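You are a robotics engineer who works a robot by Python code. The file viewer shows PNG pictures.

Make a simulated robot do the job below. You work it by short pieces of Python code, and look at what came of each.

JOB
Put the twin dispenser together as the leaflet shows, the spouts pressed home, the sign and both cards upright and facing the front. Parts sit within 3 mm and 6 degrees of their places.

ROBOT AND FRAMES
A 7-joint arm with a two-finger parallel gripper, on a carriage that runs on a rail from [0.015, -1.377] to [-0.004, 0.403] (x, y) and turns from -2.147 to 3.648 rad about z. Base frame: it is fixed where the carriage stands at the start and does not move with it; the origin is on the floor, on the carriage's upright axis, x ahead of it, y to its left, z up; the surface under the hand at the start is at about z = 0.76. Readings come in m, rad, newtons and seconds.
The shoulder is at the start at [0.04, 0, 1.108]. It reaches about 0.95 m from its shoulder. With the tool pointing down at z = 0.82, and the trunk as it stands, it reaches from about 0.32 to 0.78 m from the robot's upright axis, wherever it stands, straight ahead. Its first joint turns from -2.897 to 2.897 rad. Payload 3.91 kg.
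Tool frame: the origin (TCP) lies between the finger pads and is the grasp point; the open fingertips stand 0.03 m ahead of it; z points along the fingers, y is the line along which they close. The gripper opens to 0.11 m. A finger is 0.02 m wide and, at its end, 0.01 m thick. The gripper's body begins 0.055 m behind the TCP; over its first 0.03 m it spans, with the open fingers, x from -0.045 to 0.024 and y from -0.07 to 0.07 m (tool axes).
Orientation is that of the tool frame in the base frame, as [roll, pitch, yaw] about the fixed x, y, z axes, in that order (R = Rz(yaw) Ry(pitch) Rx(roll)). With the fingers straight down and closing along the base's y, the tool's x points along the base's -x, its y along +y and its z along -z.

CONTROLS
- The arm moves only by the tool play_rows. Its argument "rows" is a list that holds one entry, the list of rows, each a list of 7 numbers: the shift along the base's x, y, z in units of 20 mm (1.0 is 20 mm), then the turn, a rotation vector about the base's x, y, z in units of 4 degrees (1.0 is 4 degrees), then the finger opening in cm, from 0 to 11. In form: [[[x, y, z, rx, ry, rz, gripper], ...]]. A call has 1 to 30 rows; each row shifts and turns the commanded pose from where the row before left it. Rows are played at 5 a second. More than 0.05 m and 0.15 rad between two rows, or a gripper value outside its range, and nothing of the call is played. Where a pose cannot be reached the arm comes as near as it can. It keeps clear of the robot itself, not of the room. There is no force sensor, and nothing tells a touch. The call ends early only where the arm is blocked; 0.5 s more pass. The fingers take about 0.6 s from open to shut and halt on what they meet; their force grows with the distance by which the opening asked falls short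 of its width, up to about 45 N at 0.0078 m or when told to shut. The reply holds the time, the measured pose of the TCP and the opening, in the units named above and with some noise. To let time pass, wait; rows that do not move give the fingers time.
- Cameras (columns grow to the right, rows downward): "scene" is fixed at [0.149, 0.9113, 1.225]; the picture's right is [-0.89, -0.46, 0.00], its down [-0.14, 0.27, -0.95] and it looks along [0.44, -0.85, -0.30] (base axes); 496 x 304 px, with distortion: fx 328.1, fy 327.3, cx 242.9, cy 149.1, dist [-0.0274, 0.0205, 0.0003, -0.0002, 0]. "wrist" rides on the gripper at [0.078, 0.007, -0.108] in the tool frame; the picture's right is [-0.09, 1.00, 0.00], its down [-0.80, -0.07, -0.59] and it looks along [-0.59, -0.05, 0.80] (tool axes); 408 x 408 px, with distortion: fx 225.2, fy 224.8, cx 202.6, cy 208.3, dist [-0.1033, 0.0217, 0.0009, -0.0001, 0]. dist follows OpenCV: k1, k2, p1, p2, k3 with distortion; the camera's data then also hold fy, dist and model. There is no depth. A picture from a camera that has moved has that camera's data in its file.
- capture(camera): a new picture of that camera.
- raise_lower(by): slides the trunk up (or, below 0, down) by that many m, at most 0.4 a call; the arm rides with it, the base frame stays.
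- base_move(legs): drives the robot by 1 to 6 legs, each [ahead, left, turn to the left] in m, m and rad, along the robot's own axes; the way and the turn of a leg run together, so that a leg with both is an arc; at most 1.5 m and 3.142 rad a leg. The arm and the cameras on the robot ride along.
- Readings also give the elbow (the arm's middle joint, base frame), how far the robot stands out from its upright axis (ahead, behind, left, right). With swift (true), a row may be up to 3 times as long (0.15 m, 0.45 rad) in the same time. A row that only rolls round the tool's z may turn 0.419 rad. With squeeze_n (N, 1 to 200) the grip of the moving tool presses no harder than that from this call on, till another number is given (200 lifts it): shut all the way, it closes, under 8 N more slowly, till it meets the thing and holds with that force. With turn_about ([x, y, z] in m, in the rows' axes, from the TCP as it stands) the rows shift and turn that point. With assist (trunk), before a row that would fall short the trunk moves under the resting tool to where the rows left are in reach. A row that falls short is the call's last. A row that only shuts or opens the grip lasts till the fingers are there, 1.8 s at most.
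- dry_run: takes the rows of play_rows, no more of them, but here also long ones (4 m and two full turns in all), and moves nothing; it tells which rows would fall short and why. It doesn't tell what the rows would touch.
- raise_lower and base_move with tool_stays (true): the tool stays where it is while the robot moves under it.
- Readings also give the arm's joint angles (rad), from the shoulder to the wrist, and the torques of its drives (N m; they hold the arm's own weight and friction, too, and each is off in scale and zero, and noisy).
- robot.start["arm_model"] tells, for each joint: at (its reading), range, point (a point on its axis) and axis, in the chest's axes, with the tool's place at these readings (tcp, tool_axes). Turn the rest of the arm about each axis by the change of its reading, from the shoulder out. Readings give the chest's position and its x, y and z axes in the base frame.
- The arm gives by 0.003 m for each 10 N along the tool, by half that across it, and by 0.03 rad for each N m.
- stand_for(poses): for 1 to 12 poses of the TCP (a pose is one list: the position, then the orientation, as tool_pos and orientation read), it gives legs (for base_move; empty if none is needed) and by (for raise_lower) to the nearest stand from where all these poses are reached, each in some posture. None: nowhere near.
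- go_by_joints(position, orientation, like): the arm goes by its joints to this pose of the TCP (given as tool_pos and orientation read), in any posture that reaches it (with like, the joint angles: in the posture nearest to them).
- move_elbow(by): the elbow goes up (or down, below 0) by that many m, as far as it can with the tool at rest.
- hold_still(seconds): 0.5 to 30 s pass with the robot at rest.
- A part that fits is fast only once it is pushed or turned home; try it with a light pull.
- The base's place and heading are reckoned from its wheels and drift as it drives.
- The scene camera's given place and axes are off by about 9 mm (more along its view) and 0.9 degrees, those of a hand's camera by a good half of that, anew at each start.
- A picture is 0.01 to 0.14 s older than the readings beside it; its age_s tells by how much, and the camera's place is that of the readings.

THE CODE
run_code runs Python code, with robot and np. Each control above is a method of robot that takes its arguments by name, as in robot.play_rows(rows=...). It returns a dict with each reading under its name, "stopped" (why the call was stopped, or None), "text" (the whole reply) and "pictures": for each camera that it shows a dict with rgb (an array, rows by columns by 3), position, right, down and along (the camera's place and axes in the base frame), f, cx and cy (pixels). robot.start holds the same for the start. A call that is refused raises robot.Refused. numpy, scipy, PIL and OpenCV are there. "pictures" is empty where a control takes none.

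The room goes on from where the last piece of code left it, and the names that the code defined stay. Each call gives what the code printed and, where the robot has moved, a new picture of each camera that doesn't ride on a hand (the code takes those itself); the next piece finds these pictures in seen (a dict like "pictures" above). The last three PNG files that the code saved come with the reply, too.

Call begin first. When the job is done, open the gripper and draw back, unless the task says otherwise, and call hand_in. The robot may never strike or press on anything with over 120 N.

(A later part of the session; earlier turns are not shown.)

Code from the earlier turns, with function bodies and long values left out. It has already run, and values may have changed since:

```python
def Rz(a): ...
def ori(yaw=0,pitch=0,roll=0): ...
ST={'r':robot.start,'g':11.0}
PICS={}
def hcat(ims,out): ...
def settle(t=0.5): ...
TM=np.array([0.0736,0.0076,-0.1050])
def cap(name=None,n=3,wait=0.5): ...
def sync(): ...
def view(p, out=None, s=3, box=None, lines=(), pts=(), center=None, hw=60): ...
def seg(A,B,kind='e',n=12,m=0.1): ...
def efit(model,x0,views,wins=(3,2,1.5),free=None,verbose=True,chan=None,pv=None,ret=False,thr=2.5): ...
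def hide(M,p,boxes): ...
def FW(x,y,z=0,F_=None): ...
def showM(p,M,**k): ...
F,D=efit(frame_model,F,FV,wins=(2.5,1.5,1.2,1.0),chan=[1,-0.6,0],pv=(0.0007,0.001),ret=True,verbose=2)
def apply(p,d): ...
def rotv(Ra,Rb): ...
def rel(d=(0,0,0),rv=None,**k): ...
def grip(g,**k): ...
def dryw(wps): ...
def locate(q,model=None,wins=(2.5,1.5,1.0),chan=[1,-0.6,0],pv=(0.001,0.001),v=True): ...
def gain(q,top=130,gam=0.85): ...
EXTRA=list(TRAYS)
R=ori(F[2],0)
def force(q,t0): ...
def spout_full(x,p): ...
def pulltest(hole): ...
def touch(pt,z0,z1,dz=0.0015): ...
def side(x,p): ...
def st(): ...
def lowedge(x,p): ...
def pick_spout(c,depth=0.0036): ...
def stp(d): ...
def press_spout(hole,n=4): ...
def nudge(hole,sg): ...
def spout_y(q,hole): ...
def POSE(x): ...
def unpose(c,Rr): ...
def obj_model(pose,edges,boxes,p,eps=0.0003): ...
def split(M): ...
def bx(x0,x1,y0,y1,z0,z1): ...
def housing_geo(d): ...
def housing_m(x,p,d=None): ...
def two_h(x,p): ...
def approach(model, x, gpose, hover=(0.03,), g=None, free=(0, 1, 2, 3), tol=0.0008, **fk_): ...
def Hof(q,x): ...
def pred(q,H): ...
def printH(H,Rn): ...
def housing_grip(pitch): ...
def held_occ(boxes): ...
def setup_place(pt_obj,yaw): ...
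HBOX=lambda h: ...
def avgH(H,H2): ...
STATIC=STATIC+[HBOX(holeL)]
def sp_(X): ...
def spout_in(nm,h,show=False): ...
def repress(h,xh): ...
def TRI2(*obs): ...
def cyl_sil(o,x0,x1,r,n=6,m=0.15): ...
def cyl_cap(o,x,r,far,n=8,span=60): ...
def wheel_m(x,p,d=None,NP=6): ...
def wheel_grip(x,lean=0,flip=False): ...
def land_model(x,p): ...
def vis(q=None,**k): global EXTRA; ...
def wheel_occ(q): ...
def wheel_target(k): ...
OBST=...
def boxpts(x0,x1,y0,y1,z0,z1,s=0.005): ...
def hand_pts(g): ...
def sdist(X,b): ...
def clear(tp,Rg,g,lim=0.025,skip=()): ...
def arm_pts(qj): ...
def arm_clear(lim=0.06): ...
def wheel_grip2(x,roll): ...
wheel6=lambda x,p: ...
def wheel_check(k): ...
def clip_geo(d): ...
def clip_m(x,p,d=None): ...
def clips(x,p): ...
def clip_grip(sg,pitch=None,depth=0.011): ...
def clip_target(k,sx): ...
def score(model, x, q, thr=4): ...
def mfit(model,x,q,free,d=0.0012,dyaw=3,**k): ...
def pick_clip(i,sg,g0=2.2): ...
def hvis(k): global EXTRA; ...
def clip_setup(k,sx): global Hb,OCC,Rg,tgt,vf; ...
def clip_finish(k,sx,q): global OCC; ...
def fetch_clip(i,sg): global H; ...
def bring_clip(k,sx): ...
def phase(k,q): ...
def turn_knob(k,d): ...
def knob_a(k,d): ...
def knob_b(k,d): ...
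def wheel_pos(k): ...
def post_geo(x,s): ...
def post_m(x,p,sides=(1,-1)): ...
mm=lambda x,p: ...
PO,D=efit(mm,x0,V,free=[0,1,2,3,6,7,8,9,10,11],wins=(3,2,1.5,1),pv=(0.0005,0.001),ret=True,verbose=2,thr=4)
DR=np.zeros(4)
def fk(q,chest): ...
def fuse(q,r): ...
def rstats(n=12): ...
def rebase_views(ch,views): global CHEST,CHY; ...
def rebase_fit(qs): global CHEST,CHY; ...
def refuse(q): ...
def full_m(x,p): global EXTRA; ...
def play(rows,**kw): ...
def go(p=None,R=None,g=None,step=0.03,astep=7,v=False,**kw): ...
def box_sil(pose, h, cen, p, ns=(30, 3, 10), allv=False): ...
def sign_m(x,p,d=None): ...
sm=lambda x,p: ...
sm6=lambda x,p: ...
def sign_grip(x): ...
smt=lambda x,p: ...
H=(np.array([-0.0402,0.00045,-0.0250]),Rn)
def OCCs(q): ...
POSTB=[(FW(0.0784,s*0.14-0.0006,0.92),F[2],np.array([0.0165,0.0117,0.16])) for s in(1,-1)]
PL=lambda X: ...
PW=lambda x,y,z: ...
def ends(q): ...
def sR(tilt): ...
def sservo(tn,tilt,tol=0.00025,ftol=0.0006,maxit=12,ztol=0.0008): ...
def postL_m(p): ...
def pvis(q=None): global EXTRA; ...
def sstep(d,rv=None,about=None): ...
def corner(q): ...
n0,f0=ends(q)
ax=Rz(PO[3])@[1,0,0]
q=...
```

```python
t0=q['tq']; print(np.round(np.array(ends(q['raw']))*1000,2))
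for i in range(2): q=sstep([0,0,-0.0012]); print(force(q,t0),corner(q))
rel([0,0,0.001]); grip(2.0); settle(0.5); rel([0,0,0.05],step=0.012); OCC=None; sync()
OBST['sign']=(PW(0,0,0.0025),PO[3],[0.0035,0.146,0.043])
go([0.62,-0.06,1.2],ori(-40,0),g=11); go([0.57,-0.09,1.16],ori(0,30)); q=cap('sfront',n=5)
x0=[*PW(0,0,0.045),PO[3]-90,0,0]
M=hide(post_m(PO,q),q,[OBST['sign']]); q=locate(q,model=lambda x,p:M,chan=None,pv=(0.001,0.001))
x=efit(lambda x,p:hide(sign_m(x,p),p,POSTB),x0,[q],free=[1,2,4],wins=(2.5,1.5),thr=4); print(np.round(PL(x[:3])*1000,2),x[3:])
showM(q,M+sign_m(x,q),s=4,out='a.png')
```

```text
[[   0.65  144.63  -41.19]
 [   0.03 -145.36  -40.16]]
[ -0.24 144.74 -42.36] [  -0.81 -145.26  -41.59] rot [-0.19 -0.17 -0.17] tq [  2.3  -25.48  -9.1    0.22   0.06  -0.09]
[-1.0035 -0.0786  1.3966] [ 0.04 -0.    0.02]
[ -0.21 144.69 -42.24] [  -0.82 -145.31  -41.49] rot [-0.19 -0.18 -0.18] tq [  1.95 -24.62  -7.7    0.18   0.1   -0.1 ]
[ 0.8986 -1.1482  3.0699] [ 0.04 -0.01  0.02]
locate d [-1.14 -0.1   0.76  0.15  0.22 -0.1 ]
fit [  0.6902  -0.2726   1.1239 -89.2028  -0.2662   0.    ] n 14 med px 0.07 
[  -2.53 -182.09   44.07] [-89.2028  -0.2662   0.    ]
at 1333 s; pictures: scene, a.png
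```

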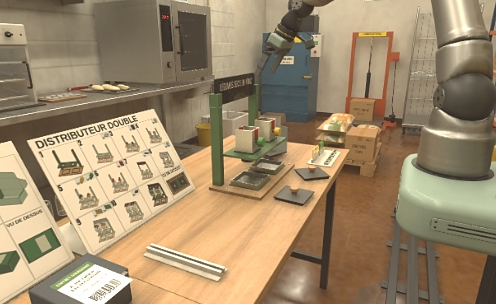

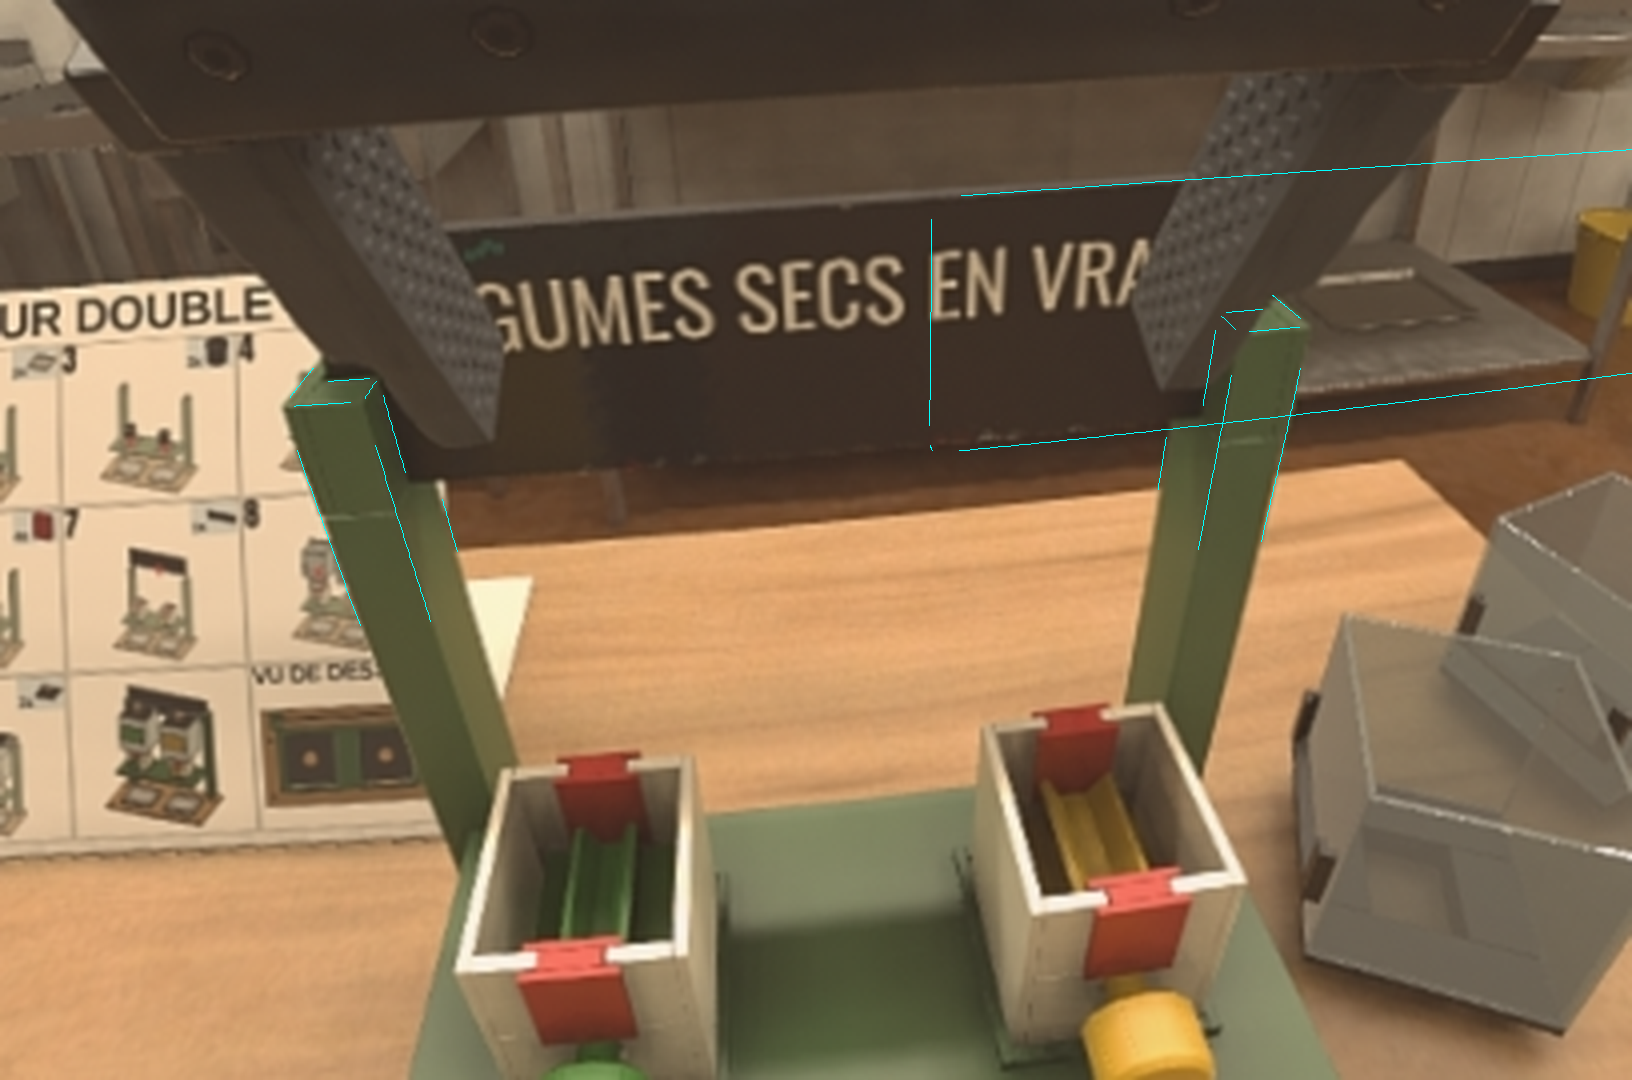

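```python
SIGN=[*PW(0,0,0.044),PO[3]-90,0,0]
go([0.53,0.07,1.2],R,g=9)
r=robot.base_move(legs=[[0,-0.41,0]]); ST['r']=r; print(r['text'])
DR[:]=0
views=[([0.56,-0.2,1.17],R),(FW(-0.02,-0.075,1.12),R),(FW(0.0,-0.075,1.03),R),(FW(-0.01,0.0,1.04),R),(FW(0,0.075,1.03),R),(FW(-0.02,0.075,1.10),R),(FW(-0.03,0.0,1.12),ori(0,10)),(FW(-0.02,-0.03,1.07),ori(-10,0))]
qs=rebase_views(r['chest position'][:2]+[1.1078],views); rebase_fit(qs)
def full_m(x,p):
    global EXTRA
    EXTRA=STATIC+POSTB+[OBST['sign']]; p.pop('_hm',None); return land_model(F,p)+hide(post_m(PO,p),p,[OBST['sign']]+STATIC)
def reg(qs):
    E=[]
    for q in qs:
        M=full_m(F,q); r=locate(q,model=lambda x,p:M,wins=(6,4,2.5,1.5,1),chan=None,pv=(0.003,0.002),v=False); E.append([*((r['tp']-q['tp'])*1000),*np.degrees(rotv(r['tR'],q['tR']))]); print(np.round(q['tp'],3),np.round(E[-1],2))
    showM(r,M,s=3,out='a.png'); print('median',np.round(np.median(E,0),2)); return np.median(E,0)
m=reg(qs)
```

```text
clock: 1337.4
tool_pos: [0.5323, -0.3388, 1.2004]
orientation: [-3.139, 0.002, -3.132]
grip_width: 0.0898
joint angles: [0.744, 0.389, 0.991, 1.593, -0.335, 1.339, 0.279]
joint torques: [1.54, -13.96, 2.16, -9.29, 0.19, 0.08, -0.1]
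elbow: [0.1869, -0.4289, 1.4533]
trunk travel left (down, up): [-0.553, 0.037]
robot x, y, heading: [0.0022, -0.342, -0.002]
stands out: [0.578, 0.209, 0.955, 1.248]
chest position: [0.0045, -0.3421, 1.1077]
chest axes: [[1.0, -0.0022, -0.0001], [0.0022, 1.0, 0.0001], [0.0001, -0.0001, 1.0]]
yaw [ 0.017  0.002 -0.126] [0.096 0.077 0.   ]
chest [ 0.0047 -0.3427  1.1082] [0.0006 0.0007 0.0007]
[ 0.56  -0.199  1.17 ] [-0.09  0.62  0.12 -0.03 -0.06 -0.08]
[ 0.592 -0.165  1.12 ] [-0.6   0.11  0.04  0.06 -0.01 -0.11]
[ 0.612 -0.166  1.03 ] [-0.36  0.7  -0.06 -0.03  0.07 -0.07]
[ 0.601 -0.089  1.04 ] [-0.67 -0.08  0.68  0.02 -0.01 -0.08]
[ 0.611 -0.014  1.029] [-0.7   0.05  0.07  0.05  0.1  -0.04]
[ 0.591 -0.016  1.098] [-0.78  0.65  0.18  0.05  0.   -0.05]
[ 0.582 -0.091  1.118] [-0.58  1.63  0.39 -0.   -0.09  0.02]
[ 0.592 -0.12   1.07 ] [-0.61  0.61 -0.73  0.06 -0.02 -0.04]
median [-0.61  0.61  0.1   0.04 -0.01 -0.06]
at 1352 s; pictures: scene, a.png
```

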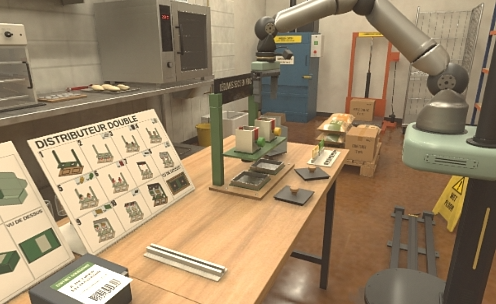

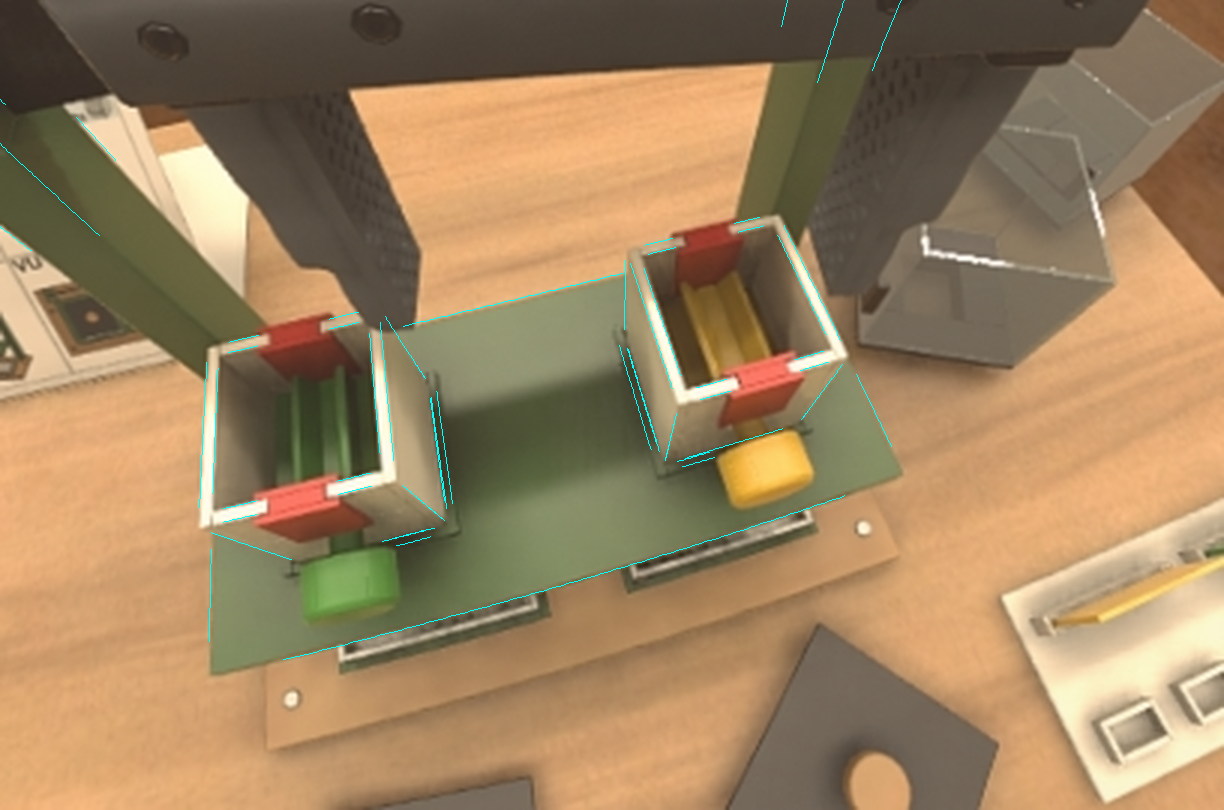

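```python
DR[:]=[-0.0006,0.0005,0.0001,-0.06]
go([0.56,-0.2,1.13],R,g=11); go([0.56,-0.36,1.1],R); sync()
hc=np.array([0.6655,-0.36,0.889]); 
def at(yaw,back,z,side=0): return hc+Rz(yaw)@[-back,side,0]+[0,0,z-0.889]
VV=[('ha',at(-25.5,0,0.96),ori(-25.5,0)),('hb',at(-25.5,-0.04,0.945),ori(-25.5,-10)),('hc',at(-25.5,0.09,0.93),ori(-25.5,25)),('hd',at(-15,0.115,0.865),ori(-15,55))]
for n,p,Rg in VV: print(n,clear(p,Rg,0.11,0.02))
print(dryw([(p,Rg) for n,p,Rg in VV]))
for n,p,Rg in VV[:3]:
    assert not clear(p,Rg,0.11,0.012); go(p,Rg); cap(n,n=6)
for n,o in zip(('ha','hb','hc'),'abc'): view(gain(PICS[n],200),s=6,center=hc-[0,0,0.05],hw=(110,100),out=o+'.png')
```

```text
ha []
hb []
hc []
hd []
every row is in reach
at 1361 s; pictures: scene, a.png, b.png, c.png
```

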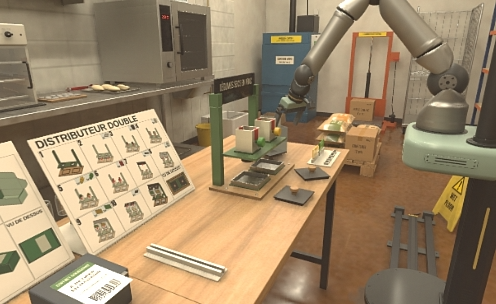

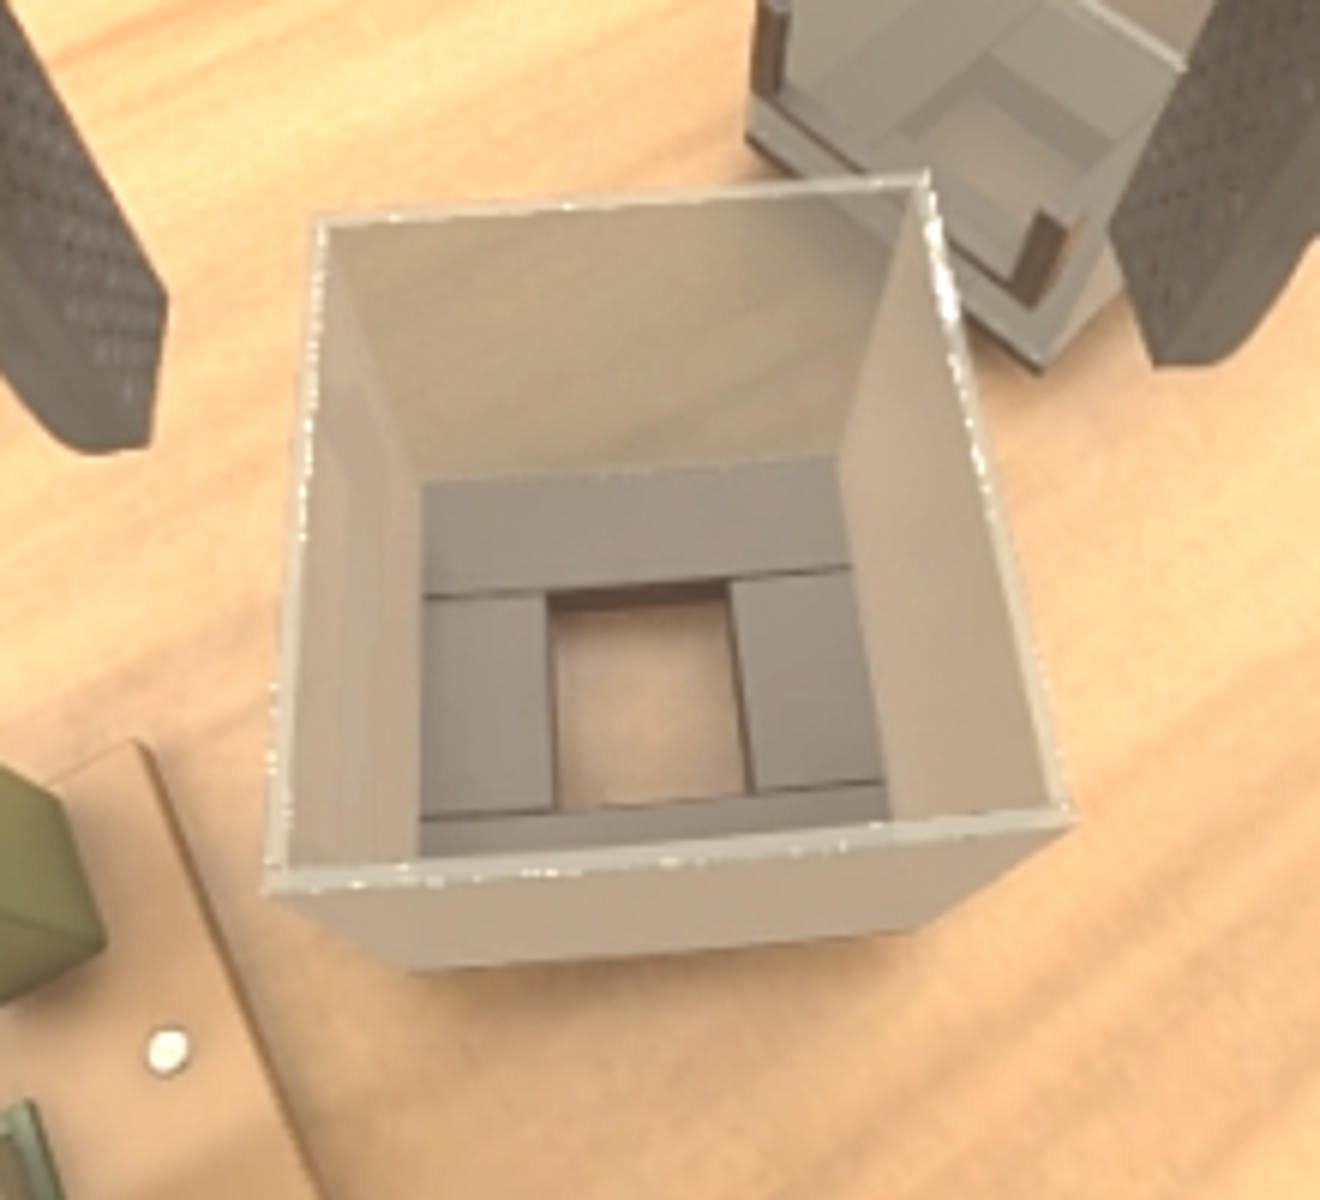

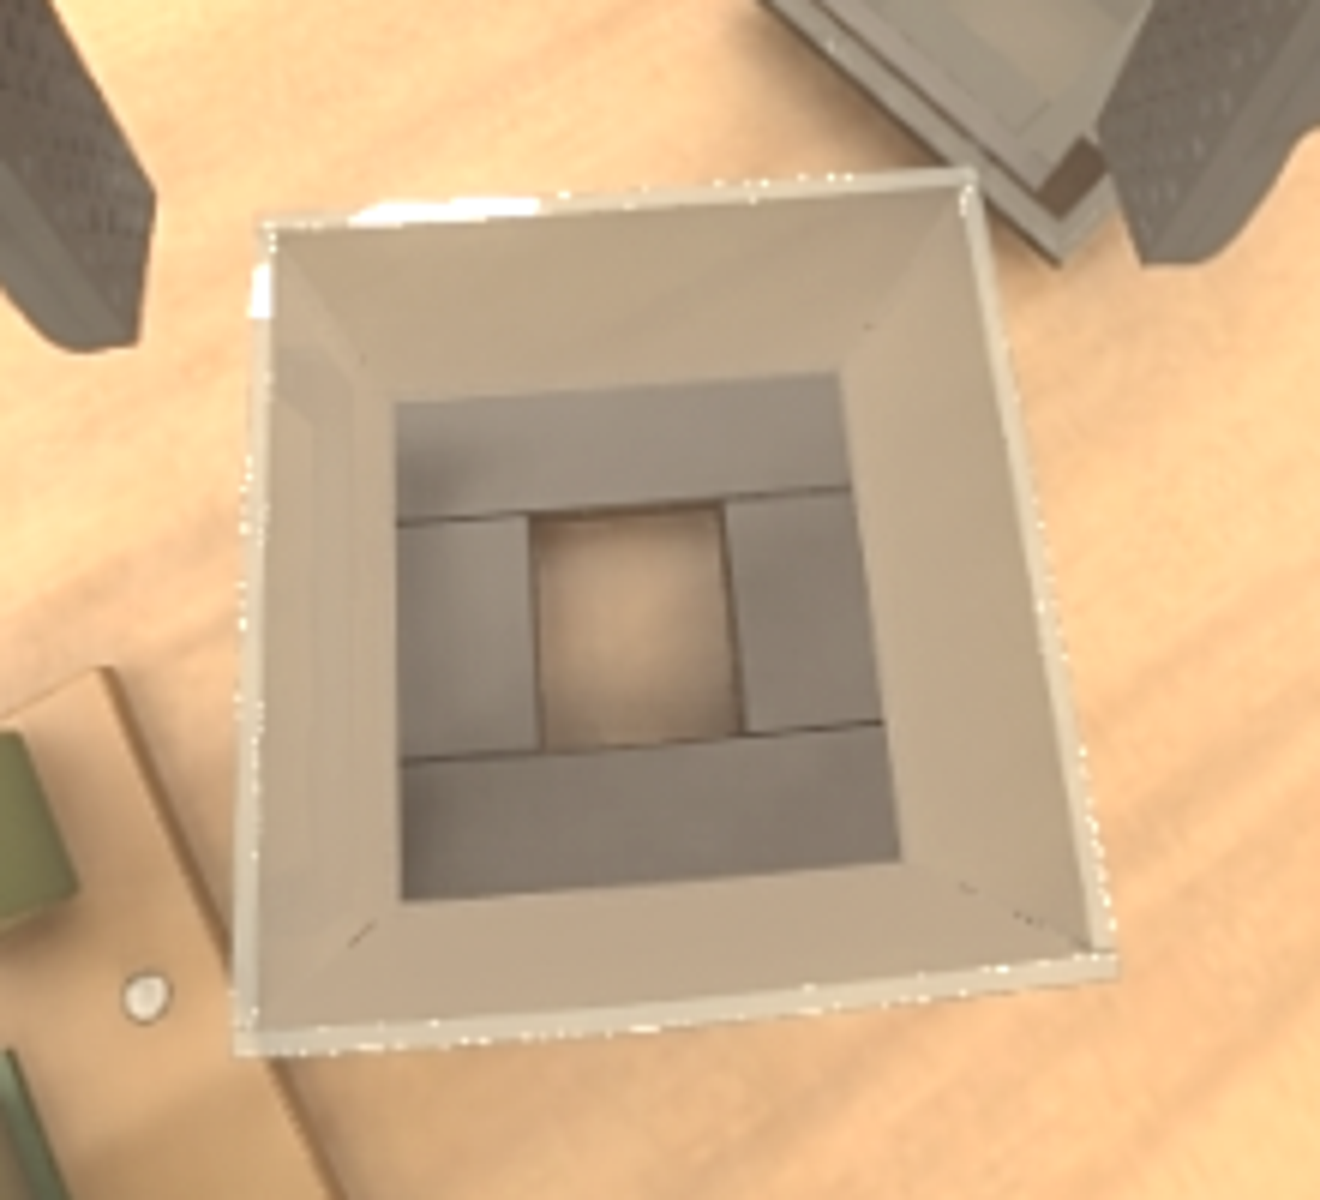

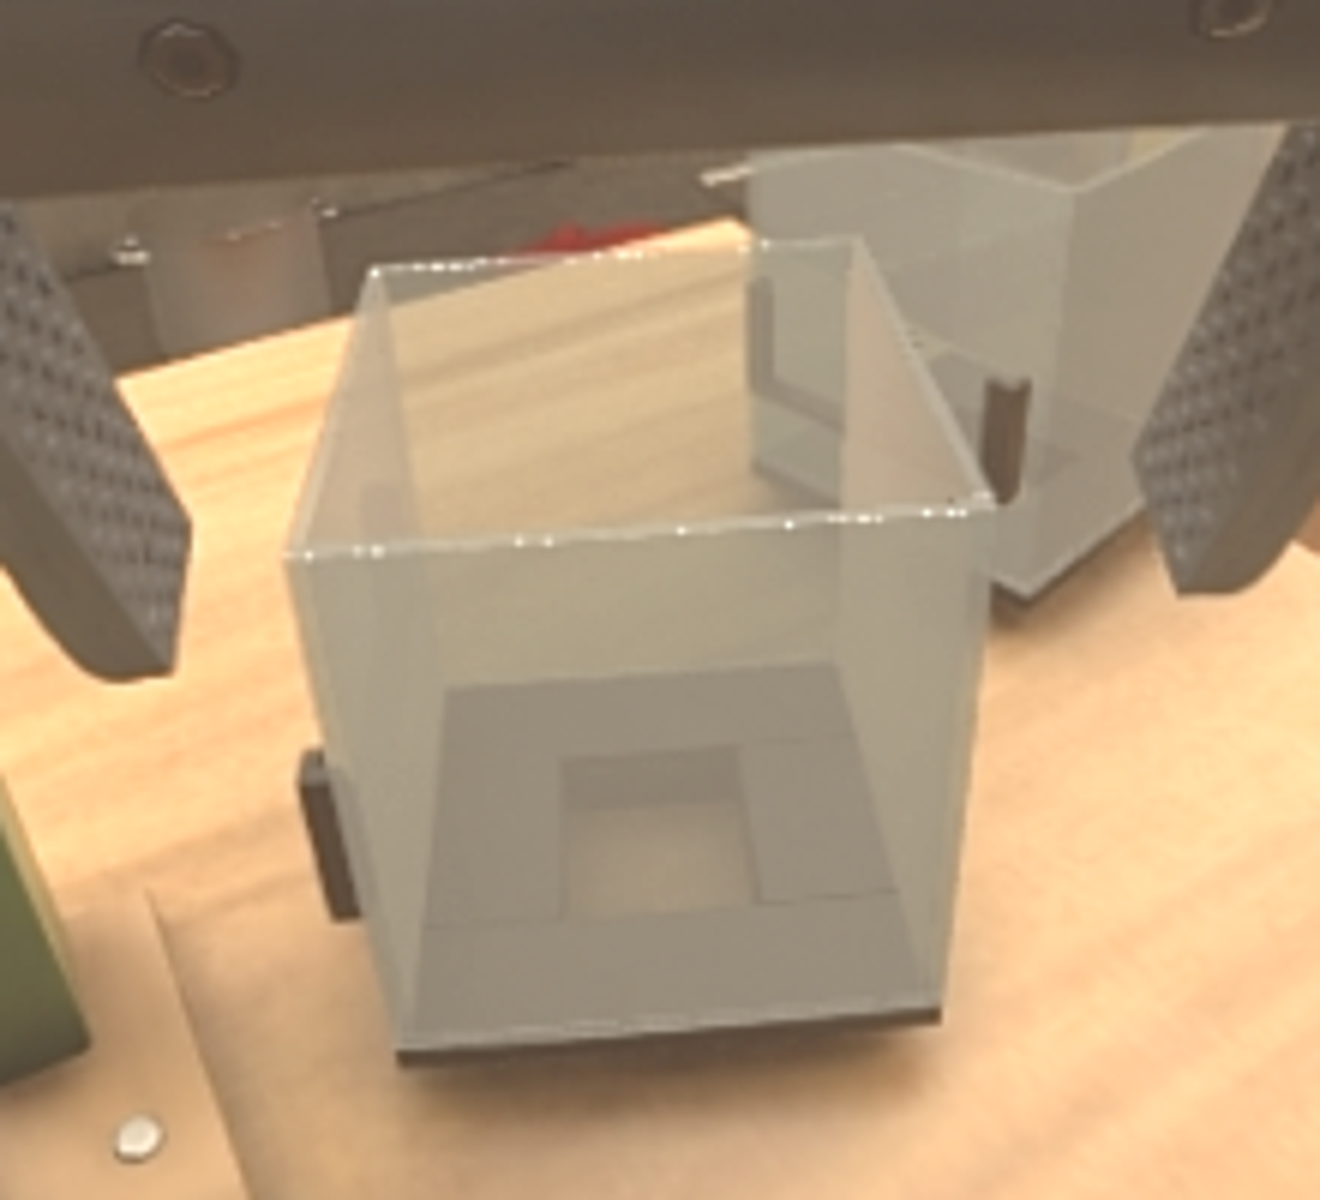

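```python
for yaw,back,z,pit in[(-15,0.115,0.865,55),(15,0.10,0.83,55),(25,0.10,0.825,55),(30,0.09,0.82,55),(45,0.09,0.82,55),(64.5,0.085,0.82,55)]:
    p=at(yaw,back,z); Rg=ori(yaw,pit); print(yaw,np.round(p,3),np.round(p+Rg@TM,3),clear(p,Rg,0.11,0.025))
print(dryw([(at(64.5,0.11,0.97),ori(64.5,40)),(at(64.5,0.085,0.82),ori(64.5,55))]))
print(dryw([(at(40,0.11,0.97),ori(40,40)),(at(40,0.10,0.82),ori(40,55))]))
```

```text
-15 [ 0.554 -0.33   0.865] [ 0.433 -0.29   0.865] [(21, 'fing', 'shelf')]
15 [ 0.569 -0.386  0.83 ] [ 0.443 -0.412  0.83 ] [(19, 'cam', 'cards')]
25 [ 0.575 -0.402  0.825] [ 0.455 -0.45   0.825] [(5, 'cam', 'cards')]
30 [ 0.588 -0.405  0.82 ] [ 0.473 -0.463  0.82 ] [(-3, 'cam', 'cards'), (22, 'cam', 'rack')]
45 [ 0.602 -0.424  0.82 ] [ 0.506 -0.509  0.82 ] [(8, 'cam', 'cards'), (22, 'cam', 'rack'), (22, 'tips', 'hop1')]
64.5 [ 0.629 -0.437  0.82 ] [ 0.567 -0.549  0.82 ] [(-5, 'fing', 'hop2'), (6, 'tips', 'hop2'), (7, 'tips', 'hop1'), (17, 'body', 'hop2')]
every row is in reach
every row is in reach
at 1361 s; pictures: scene
```

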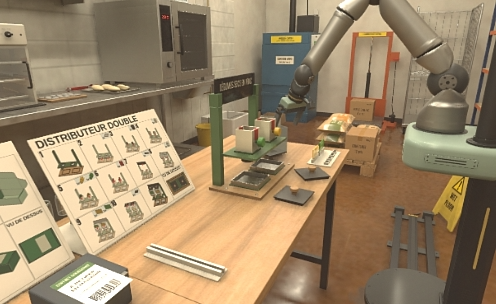

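```python
best=[]
for yaw in(45,50,55,60):
  for back in(0.10,0.115,0.13,0.145):
    for z in(0.805,0.815,0.825):
      for pit in(45,55):
        p=at(yaw,back,z); Rg=ori(yaw,pit); c=clear(p,Rg,0.08,0.04); o=p+Rg@TM
        if not c or c[0][0]>=15: best.append((round(np.degrees(np.arctan2(o[2]-0.766,np.linalg.norm(o[:2]-hc[:2])-0.025)),1),yaw,back,z,pit,c[:2]))
best.sort(); print(best[:6])
_,yaw,back,z,pit,_=best[0]; p=at(yaw,back,z); Rg=ori(yaw,pit); print(dryw([([0.58,-0.42,0.99],ori(20,35)),(p+[0,0,0.14],Rg),(p,Rg)]))
go([0.58,-0.42,0.99],ori(20,35),g=8); go(p+[0,0,0.14],Rg); sync(); go(p+[0,0,0.04],Rg); go(p,Rg,step=0.012); q=cap('he',n=8); print(arm_clear())
view(gain(q,200),s=9,center=[*hc[:2],0.785],hw=(90,50),out='a.png'); view(q,s=3,out='b.png')
```

```text
[(np.float64(8.9), 55, 0.145, 0.805, 55, [(19, 'tips', 'table'), (20, 'body', 'cards')]), (np.float64(8.9), 60, 0.145, 0.805, 55, [(19, 'tips', 'table'), (24, 'cam', 'table')]), (np.float64(9.5), 50, 0.13, 0.805, 55, [(17, 'body', 'cards'), (19, 'tips', 'table')]), (np.float64(9.5), 55, 0.13, 0.805, 55, [(19, 'tips', 'table'), (24, 'cam', 'table')]), (np.float64(9.5), 60, 0.13, 0.805, 55, [(19, 'tips', 'table'), (24, 'cam', 'table')]), (np.float64(10.1), 50, 0.115, 0.805, 55, [(19, 'tips', 'table'), (20, 'cam', 'rack')])]
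every row is in reach
[(48, 'cards')]
at 1368 s; pictures: scene, a.png, b.png
```

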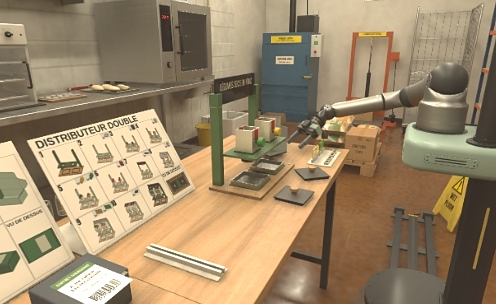

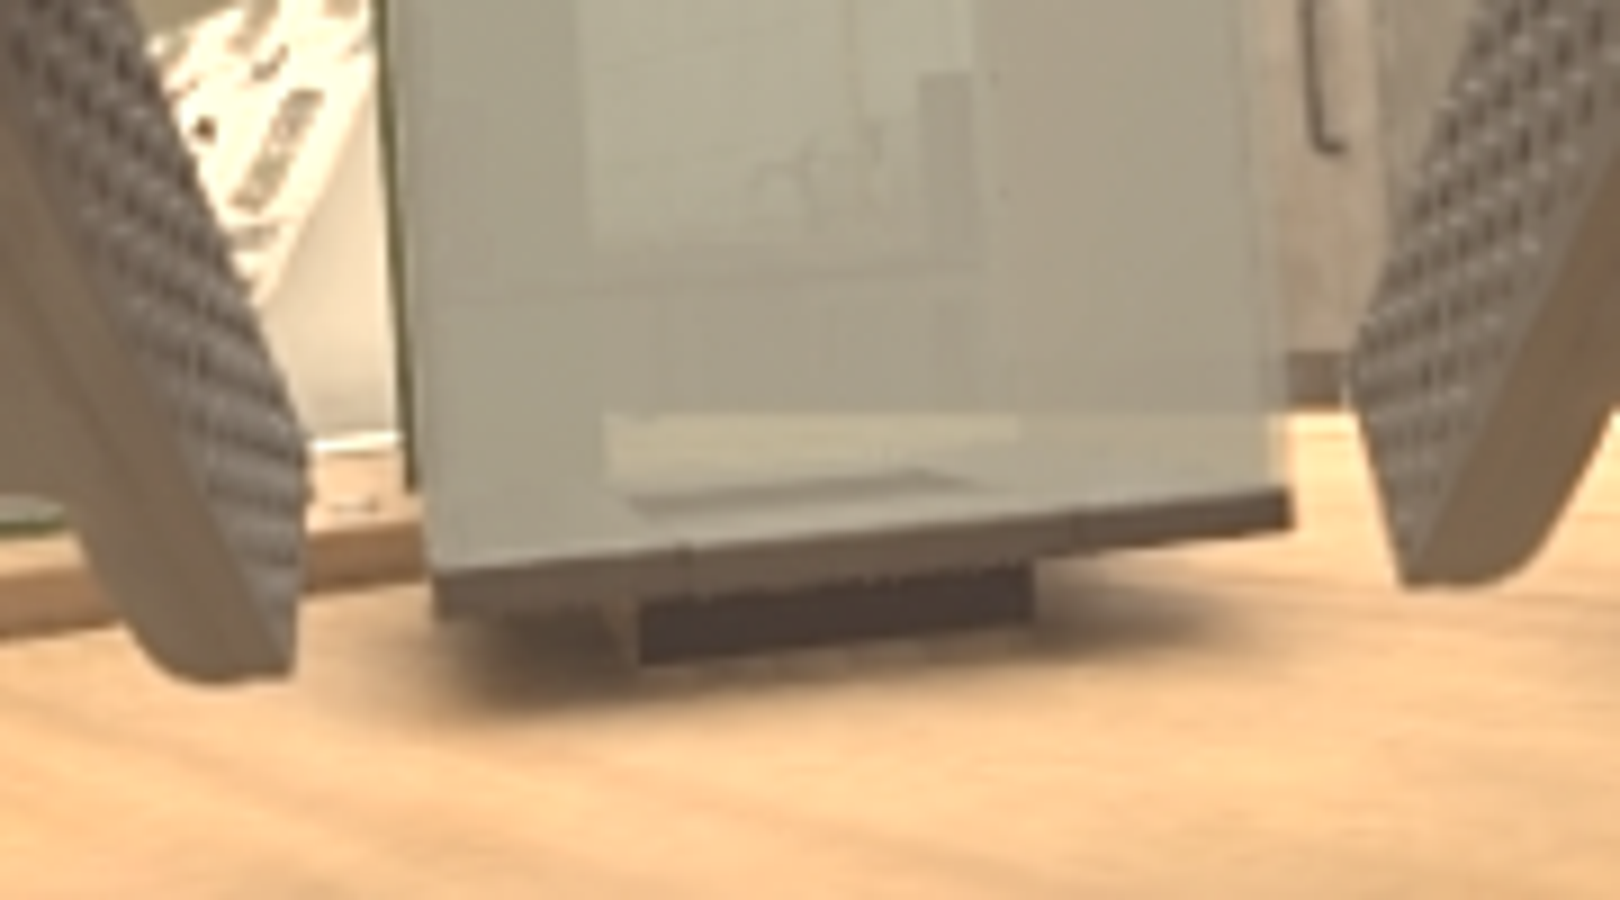

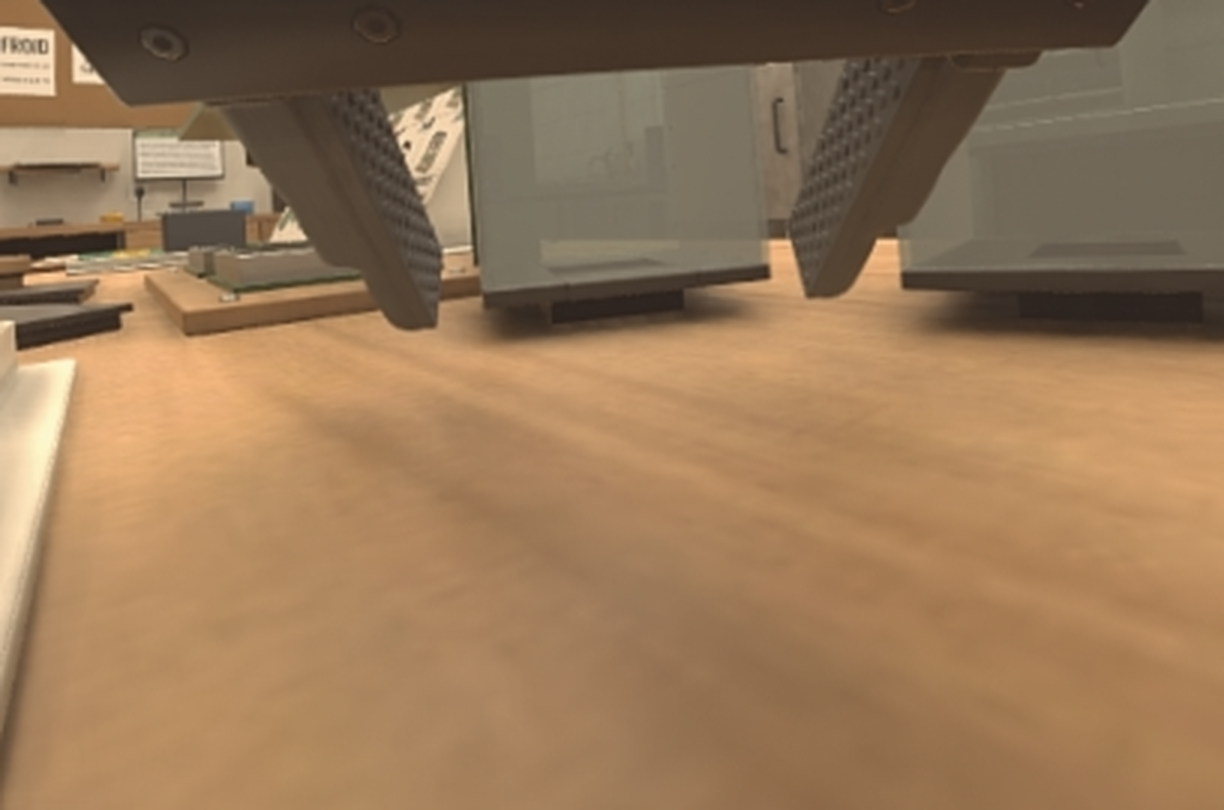

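```python
go(p+[0,0,0.05],Rg,step=0.015); go(p+[0,0,0.16],Rg); go([0.6,-0.42,1.0],ori(0,10),g=11); sync()
W=[('hf',at(-70,0.0,0.96),ori(-70,0)),('hg',at(-115.5,0.0,0.95),ori(-115.5,0)),('hh',at(-115.5,-0.03,0.945),ori(-115.5,0)),('hi',at(-76.7,-0.06,0.96,0.0),ori(-76.7,0))]
for n,p,Rg in W: print(n,clear(p,Rg,0.11,0.03))
print(dryw([(p,Rg) for n,p,Rg in W]))
for n,p,Rg in W:
    assert not clear(p,Rg,0.11,0.012); go(p,Rg); cap(n,n=6); print(arm_clear(),ST['r']['joint angles'])
hcat([view(gain(PICS[n],200),s=4,center=hc-[0,0,0.05],hw=(100,100)) for n in('hf','hg')],'a.png'); view(gain(PICS['hi'],200),s=4,out='b.png')
```

```text
hf [(27, 'cam', 'postR')]
hg [(27, 'cam', 'postR'), (30, 'tips', 'hop1')]
hh [(25, 'tips', 'hop1')]
hi []
every row is in reach
[] [0.44, 0.951, 0.714, 1.349, -0.646, 1.08, 1.588]
[] [0.347, 0.909, 0.534, 1.356, -0.489, 1.011, 2.288]
[] [0.41, 0.894, 0.55, 1.415, -0.506, 0.977, 2.267]
[] [0.489, 0.983, 0.684, 1.255, -0.621, 1.121, 1.581]
at 1383 s; pictures: scene, a.png, b.png
```

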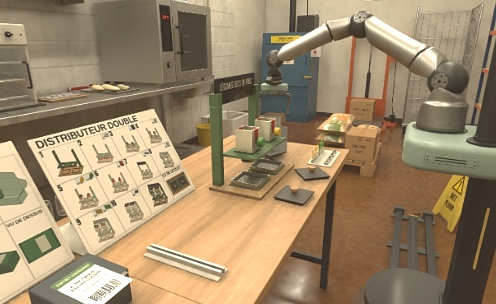

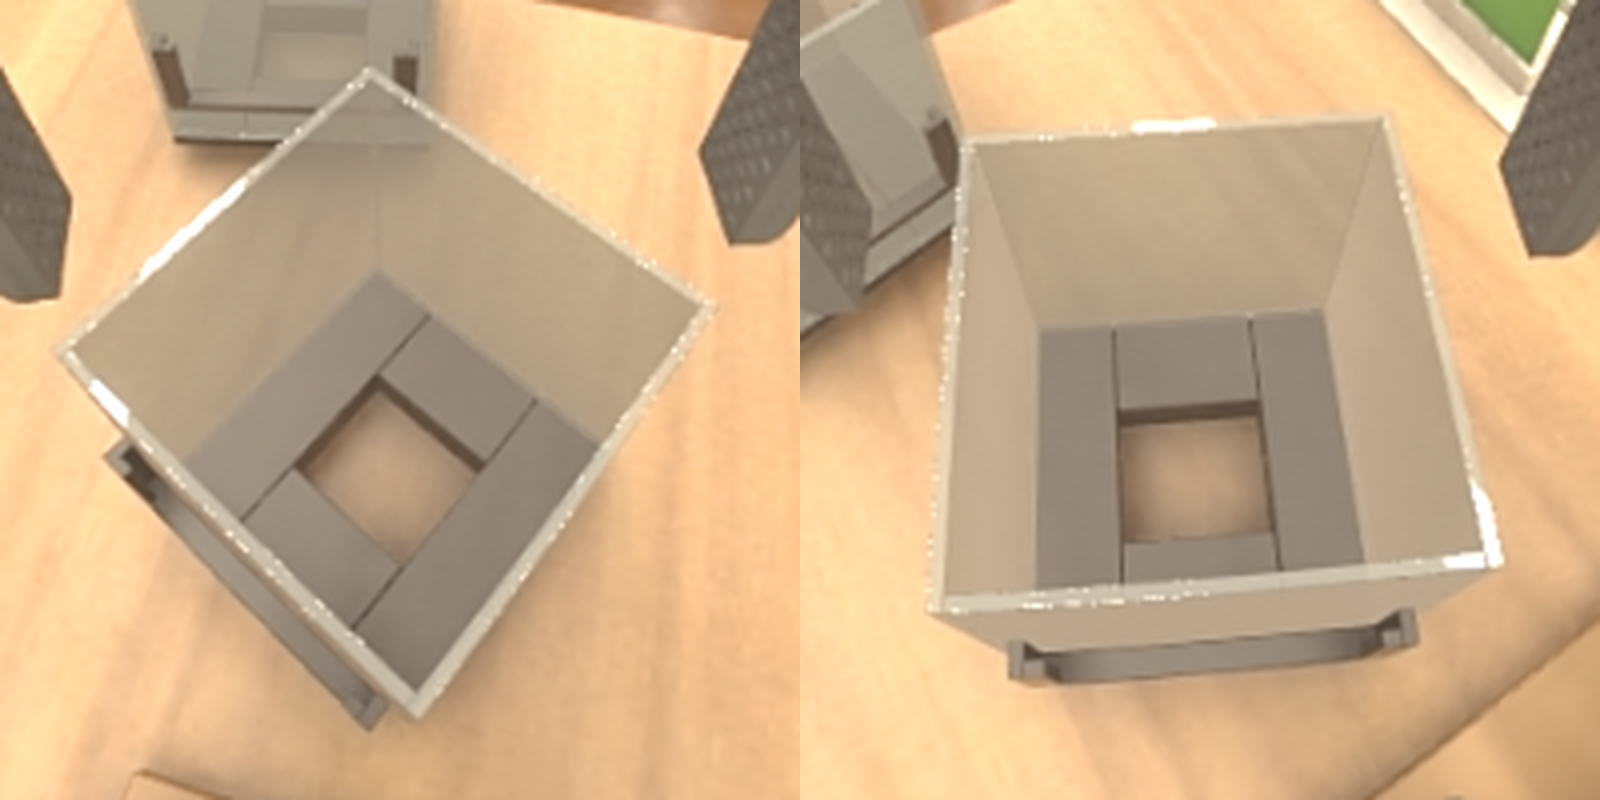

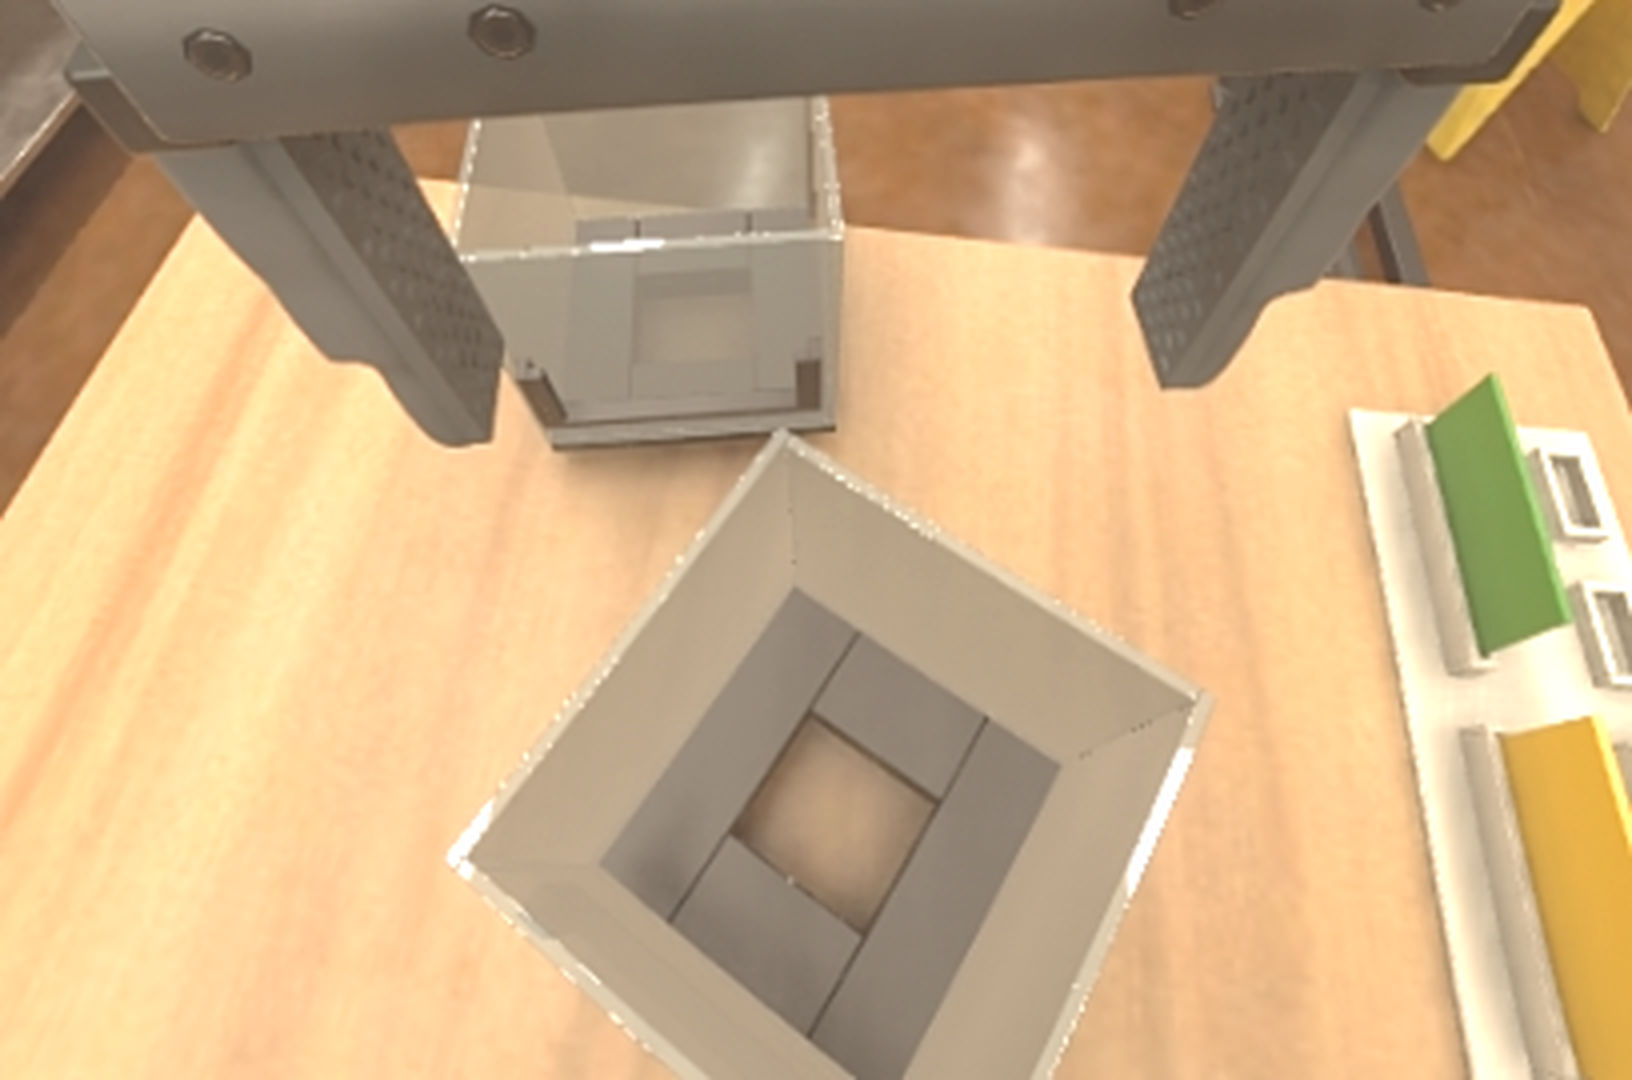

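```python
def hop_geo(d,o):
    a,b,t,zf,zb,zs,hx,hy,sx,sy=d[:10]; a/=2;b/=2;hx/=2;hy/=2;sx/=2;sy/=2; E=[]
    def ring(u,v,z,k='e',n=10,sides=None):
        C=[[u,v,z],[u,-v,z],[-u,-v,z],[-u,v,z],[u,v,z]]; N=[(1,0,u),(0,-1,v),(-1,0,u),(0,1,v)]
        for i in range(4):
            out=o[0]*N[i][0]+o[1]*N[i][1]>N[i][2]+0.004
            inn=o[0]*N[i][0]+o[1]*N[i][1]<N[i][2]-0.004
            kk=k if sides is None or (sides=='out' and out) or (sides=='in' and inn) else 'x'
            X,T,_=seg(C[i],C[i+1],n=n,m=0.08); E.append((X,T,kk))
    ring(a,b,0,sides='in',n=14); ring(a-t,b-t,0,sides='in',n=8); ring(a-t,b-t,-zf,n=12); ring(hx,hy,-zf,n=6); ring(a,b,-zb,sides='out'); ring(a,b,-zf,sides='out',n=5); ring(sx,sy,-zs,sides='out',n=6)
    ring(a,b,0,sides='out',n=6)
    for u in(1,-1):
        for v in(1,-1):
            sil=(u*o[0]>a)!=(v*o[1]>b); X,T,_=seg([u*a,v*b,0],[u*a,v*b,-zf],n=10); E.append((X,T,'e' if sil else 'x'))
            X,T,_=seg([u*sx,v*sy,-zb],[u*sx,v*sy,-zs],n=4,m=0.2); E.append((X,T,'e'))
        for v in(1,-1): E.append(seg([u*hx,v*hy,-zf],[u*(a-t),v*hy,-zf],'d',n=4,m=0.2))
    B=[bx(a-t,a,-b,b,-zf,0),bx(-a,-a+t,-b,b,-zf,0),bx(-a,a,b-t,b,-zf,0),bx(-a,a,-b,-b+t,-zf,0),bx(-a,a,hy,b,-zb,-zf),bx(-a,a,-b,-hy,-zb,-zf),bx(hx,a,-b,b,-zb,-zf),bx(-a,-hx,-b,b,-zb,-zf),bx(-sx,sx,-sy,sy,-zs,-zb+0.001)]
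    return E,B
def hop_m(x,p,d=None):
    d=np.array(HOD if d is None else d); c,Rr=POSE(x); o=(p['o']-c)@Rr; E,B=hop_geo(d,o)
    E2=[(X,T,'e' if k=='x' else k) for X,T,k in E]; M=obj_model(x[:6],E2,B,p)
    return split([(X,T,np.full(len(X),'x') if e[2]=='x' else k) for (X,T,k),e in zip(M,E)])
hm=lambda x,p:hop_m(x,p,x[6:16])
x0=np.array([*hc,-115.5,0,0,0.097,0.097,0.003,0.112,0.117,0.129,0.038,0.044,0.044,0.050])
V=['ha','hb','hc','he','hf','hg','hh','hi']
x=efit(hm,x0,V,free=[0,1,2,3],wins=(4,3),thr=3)
HX,D=efit(hm,x,V,free=[0,1,2,3]+list(range(6,16)),wins=(3,2,1.5,1.2),pv=(0.0005,0.001),ret=True,verbose=2,thr=3); print(np.round(D*1000,2))
sh=lambda i,s=4:showM(gain(apply(PICS[V[i]],D[i]),200),hm(HX,PICS[V[i]]),s=s,center=hc-[0,0,0.06],hw=(100,100))
hcat([sh(1),sh(5)],'a.png'); hcat([sh(2),sh(4)],'b.png'); showM(gain(apply(PICS['he'],D[3]),200),hm(HX,PICS['he']),s=12,center=[*hc[:2],0.775],hw=(60,25),out='c.png')
```

```text
fit [   0.6656   -0.3587    0.8897 -115.2067    0.        0.        0.097     0.097     0.003     0.112     0.117     0.129     0.038     0.044     0.044
    0.05  ] n 1069 med px 1.06 
fit [   0.6665   -0.3581    0.8873 -115.7201    0.        0.        0.0995    0.0995    0.0028    0.11      0.115     0.1269    0.0404    0.0451    0.0462
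    0.0507] n 1107 med px 0.14 sd*1e3 [ 0.2   0.2   0.28 39.72  0.16  0.16  0.03  0.22  0.26  0.36  0.15  0.11  2.3   0.39]
[[-0.07  0.15 -0.37  0.59  0.11  0.09]
 [-0.25 -0.33 -0.3  -0.1  -0.66 -0.06]
 [ 0.44 -0.59 -0.51  0.08  0.19 -0.4 ]
 [ 0.41 -0.19 -0.25 -0.17  0.16 -0.62]
 [-0.65 -0.13  0.12  0.2   0.25 -0.  ]
 [-0.17  0.75  0.33 -0.24 -1.08  0.12]
 [ 0.42  0.16  0.57 -0.41 -1.18 -0.04]
 [-0.13  0.18  0.41 -0.01 -0.7  -0.14]]
at 1383 s; pictures: a.png, b.png, c.png
```

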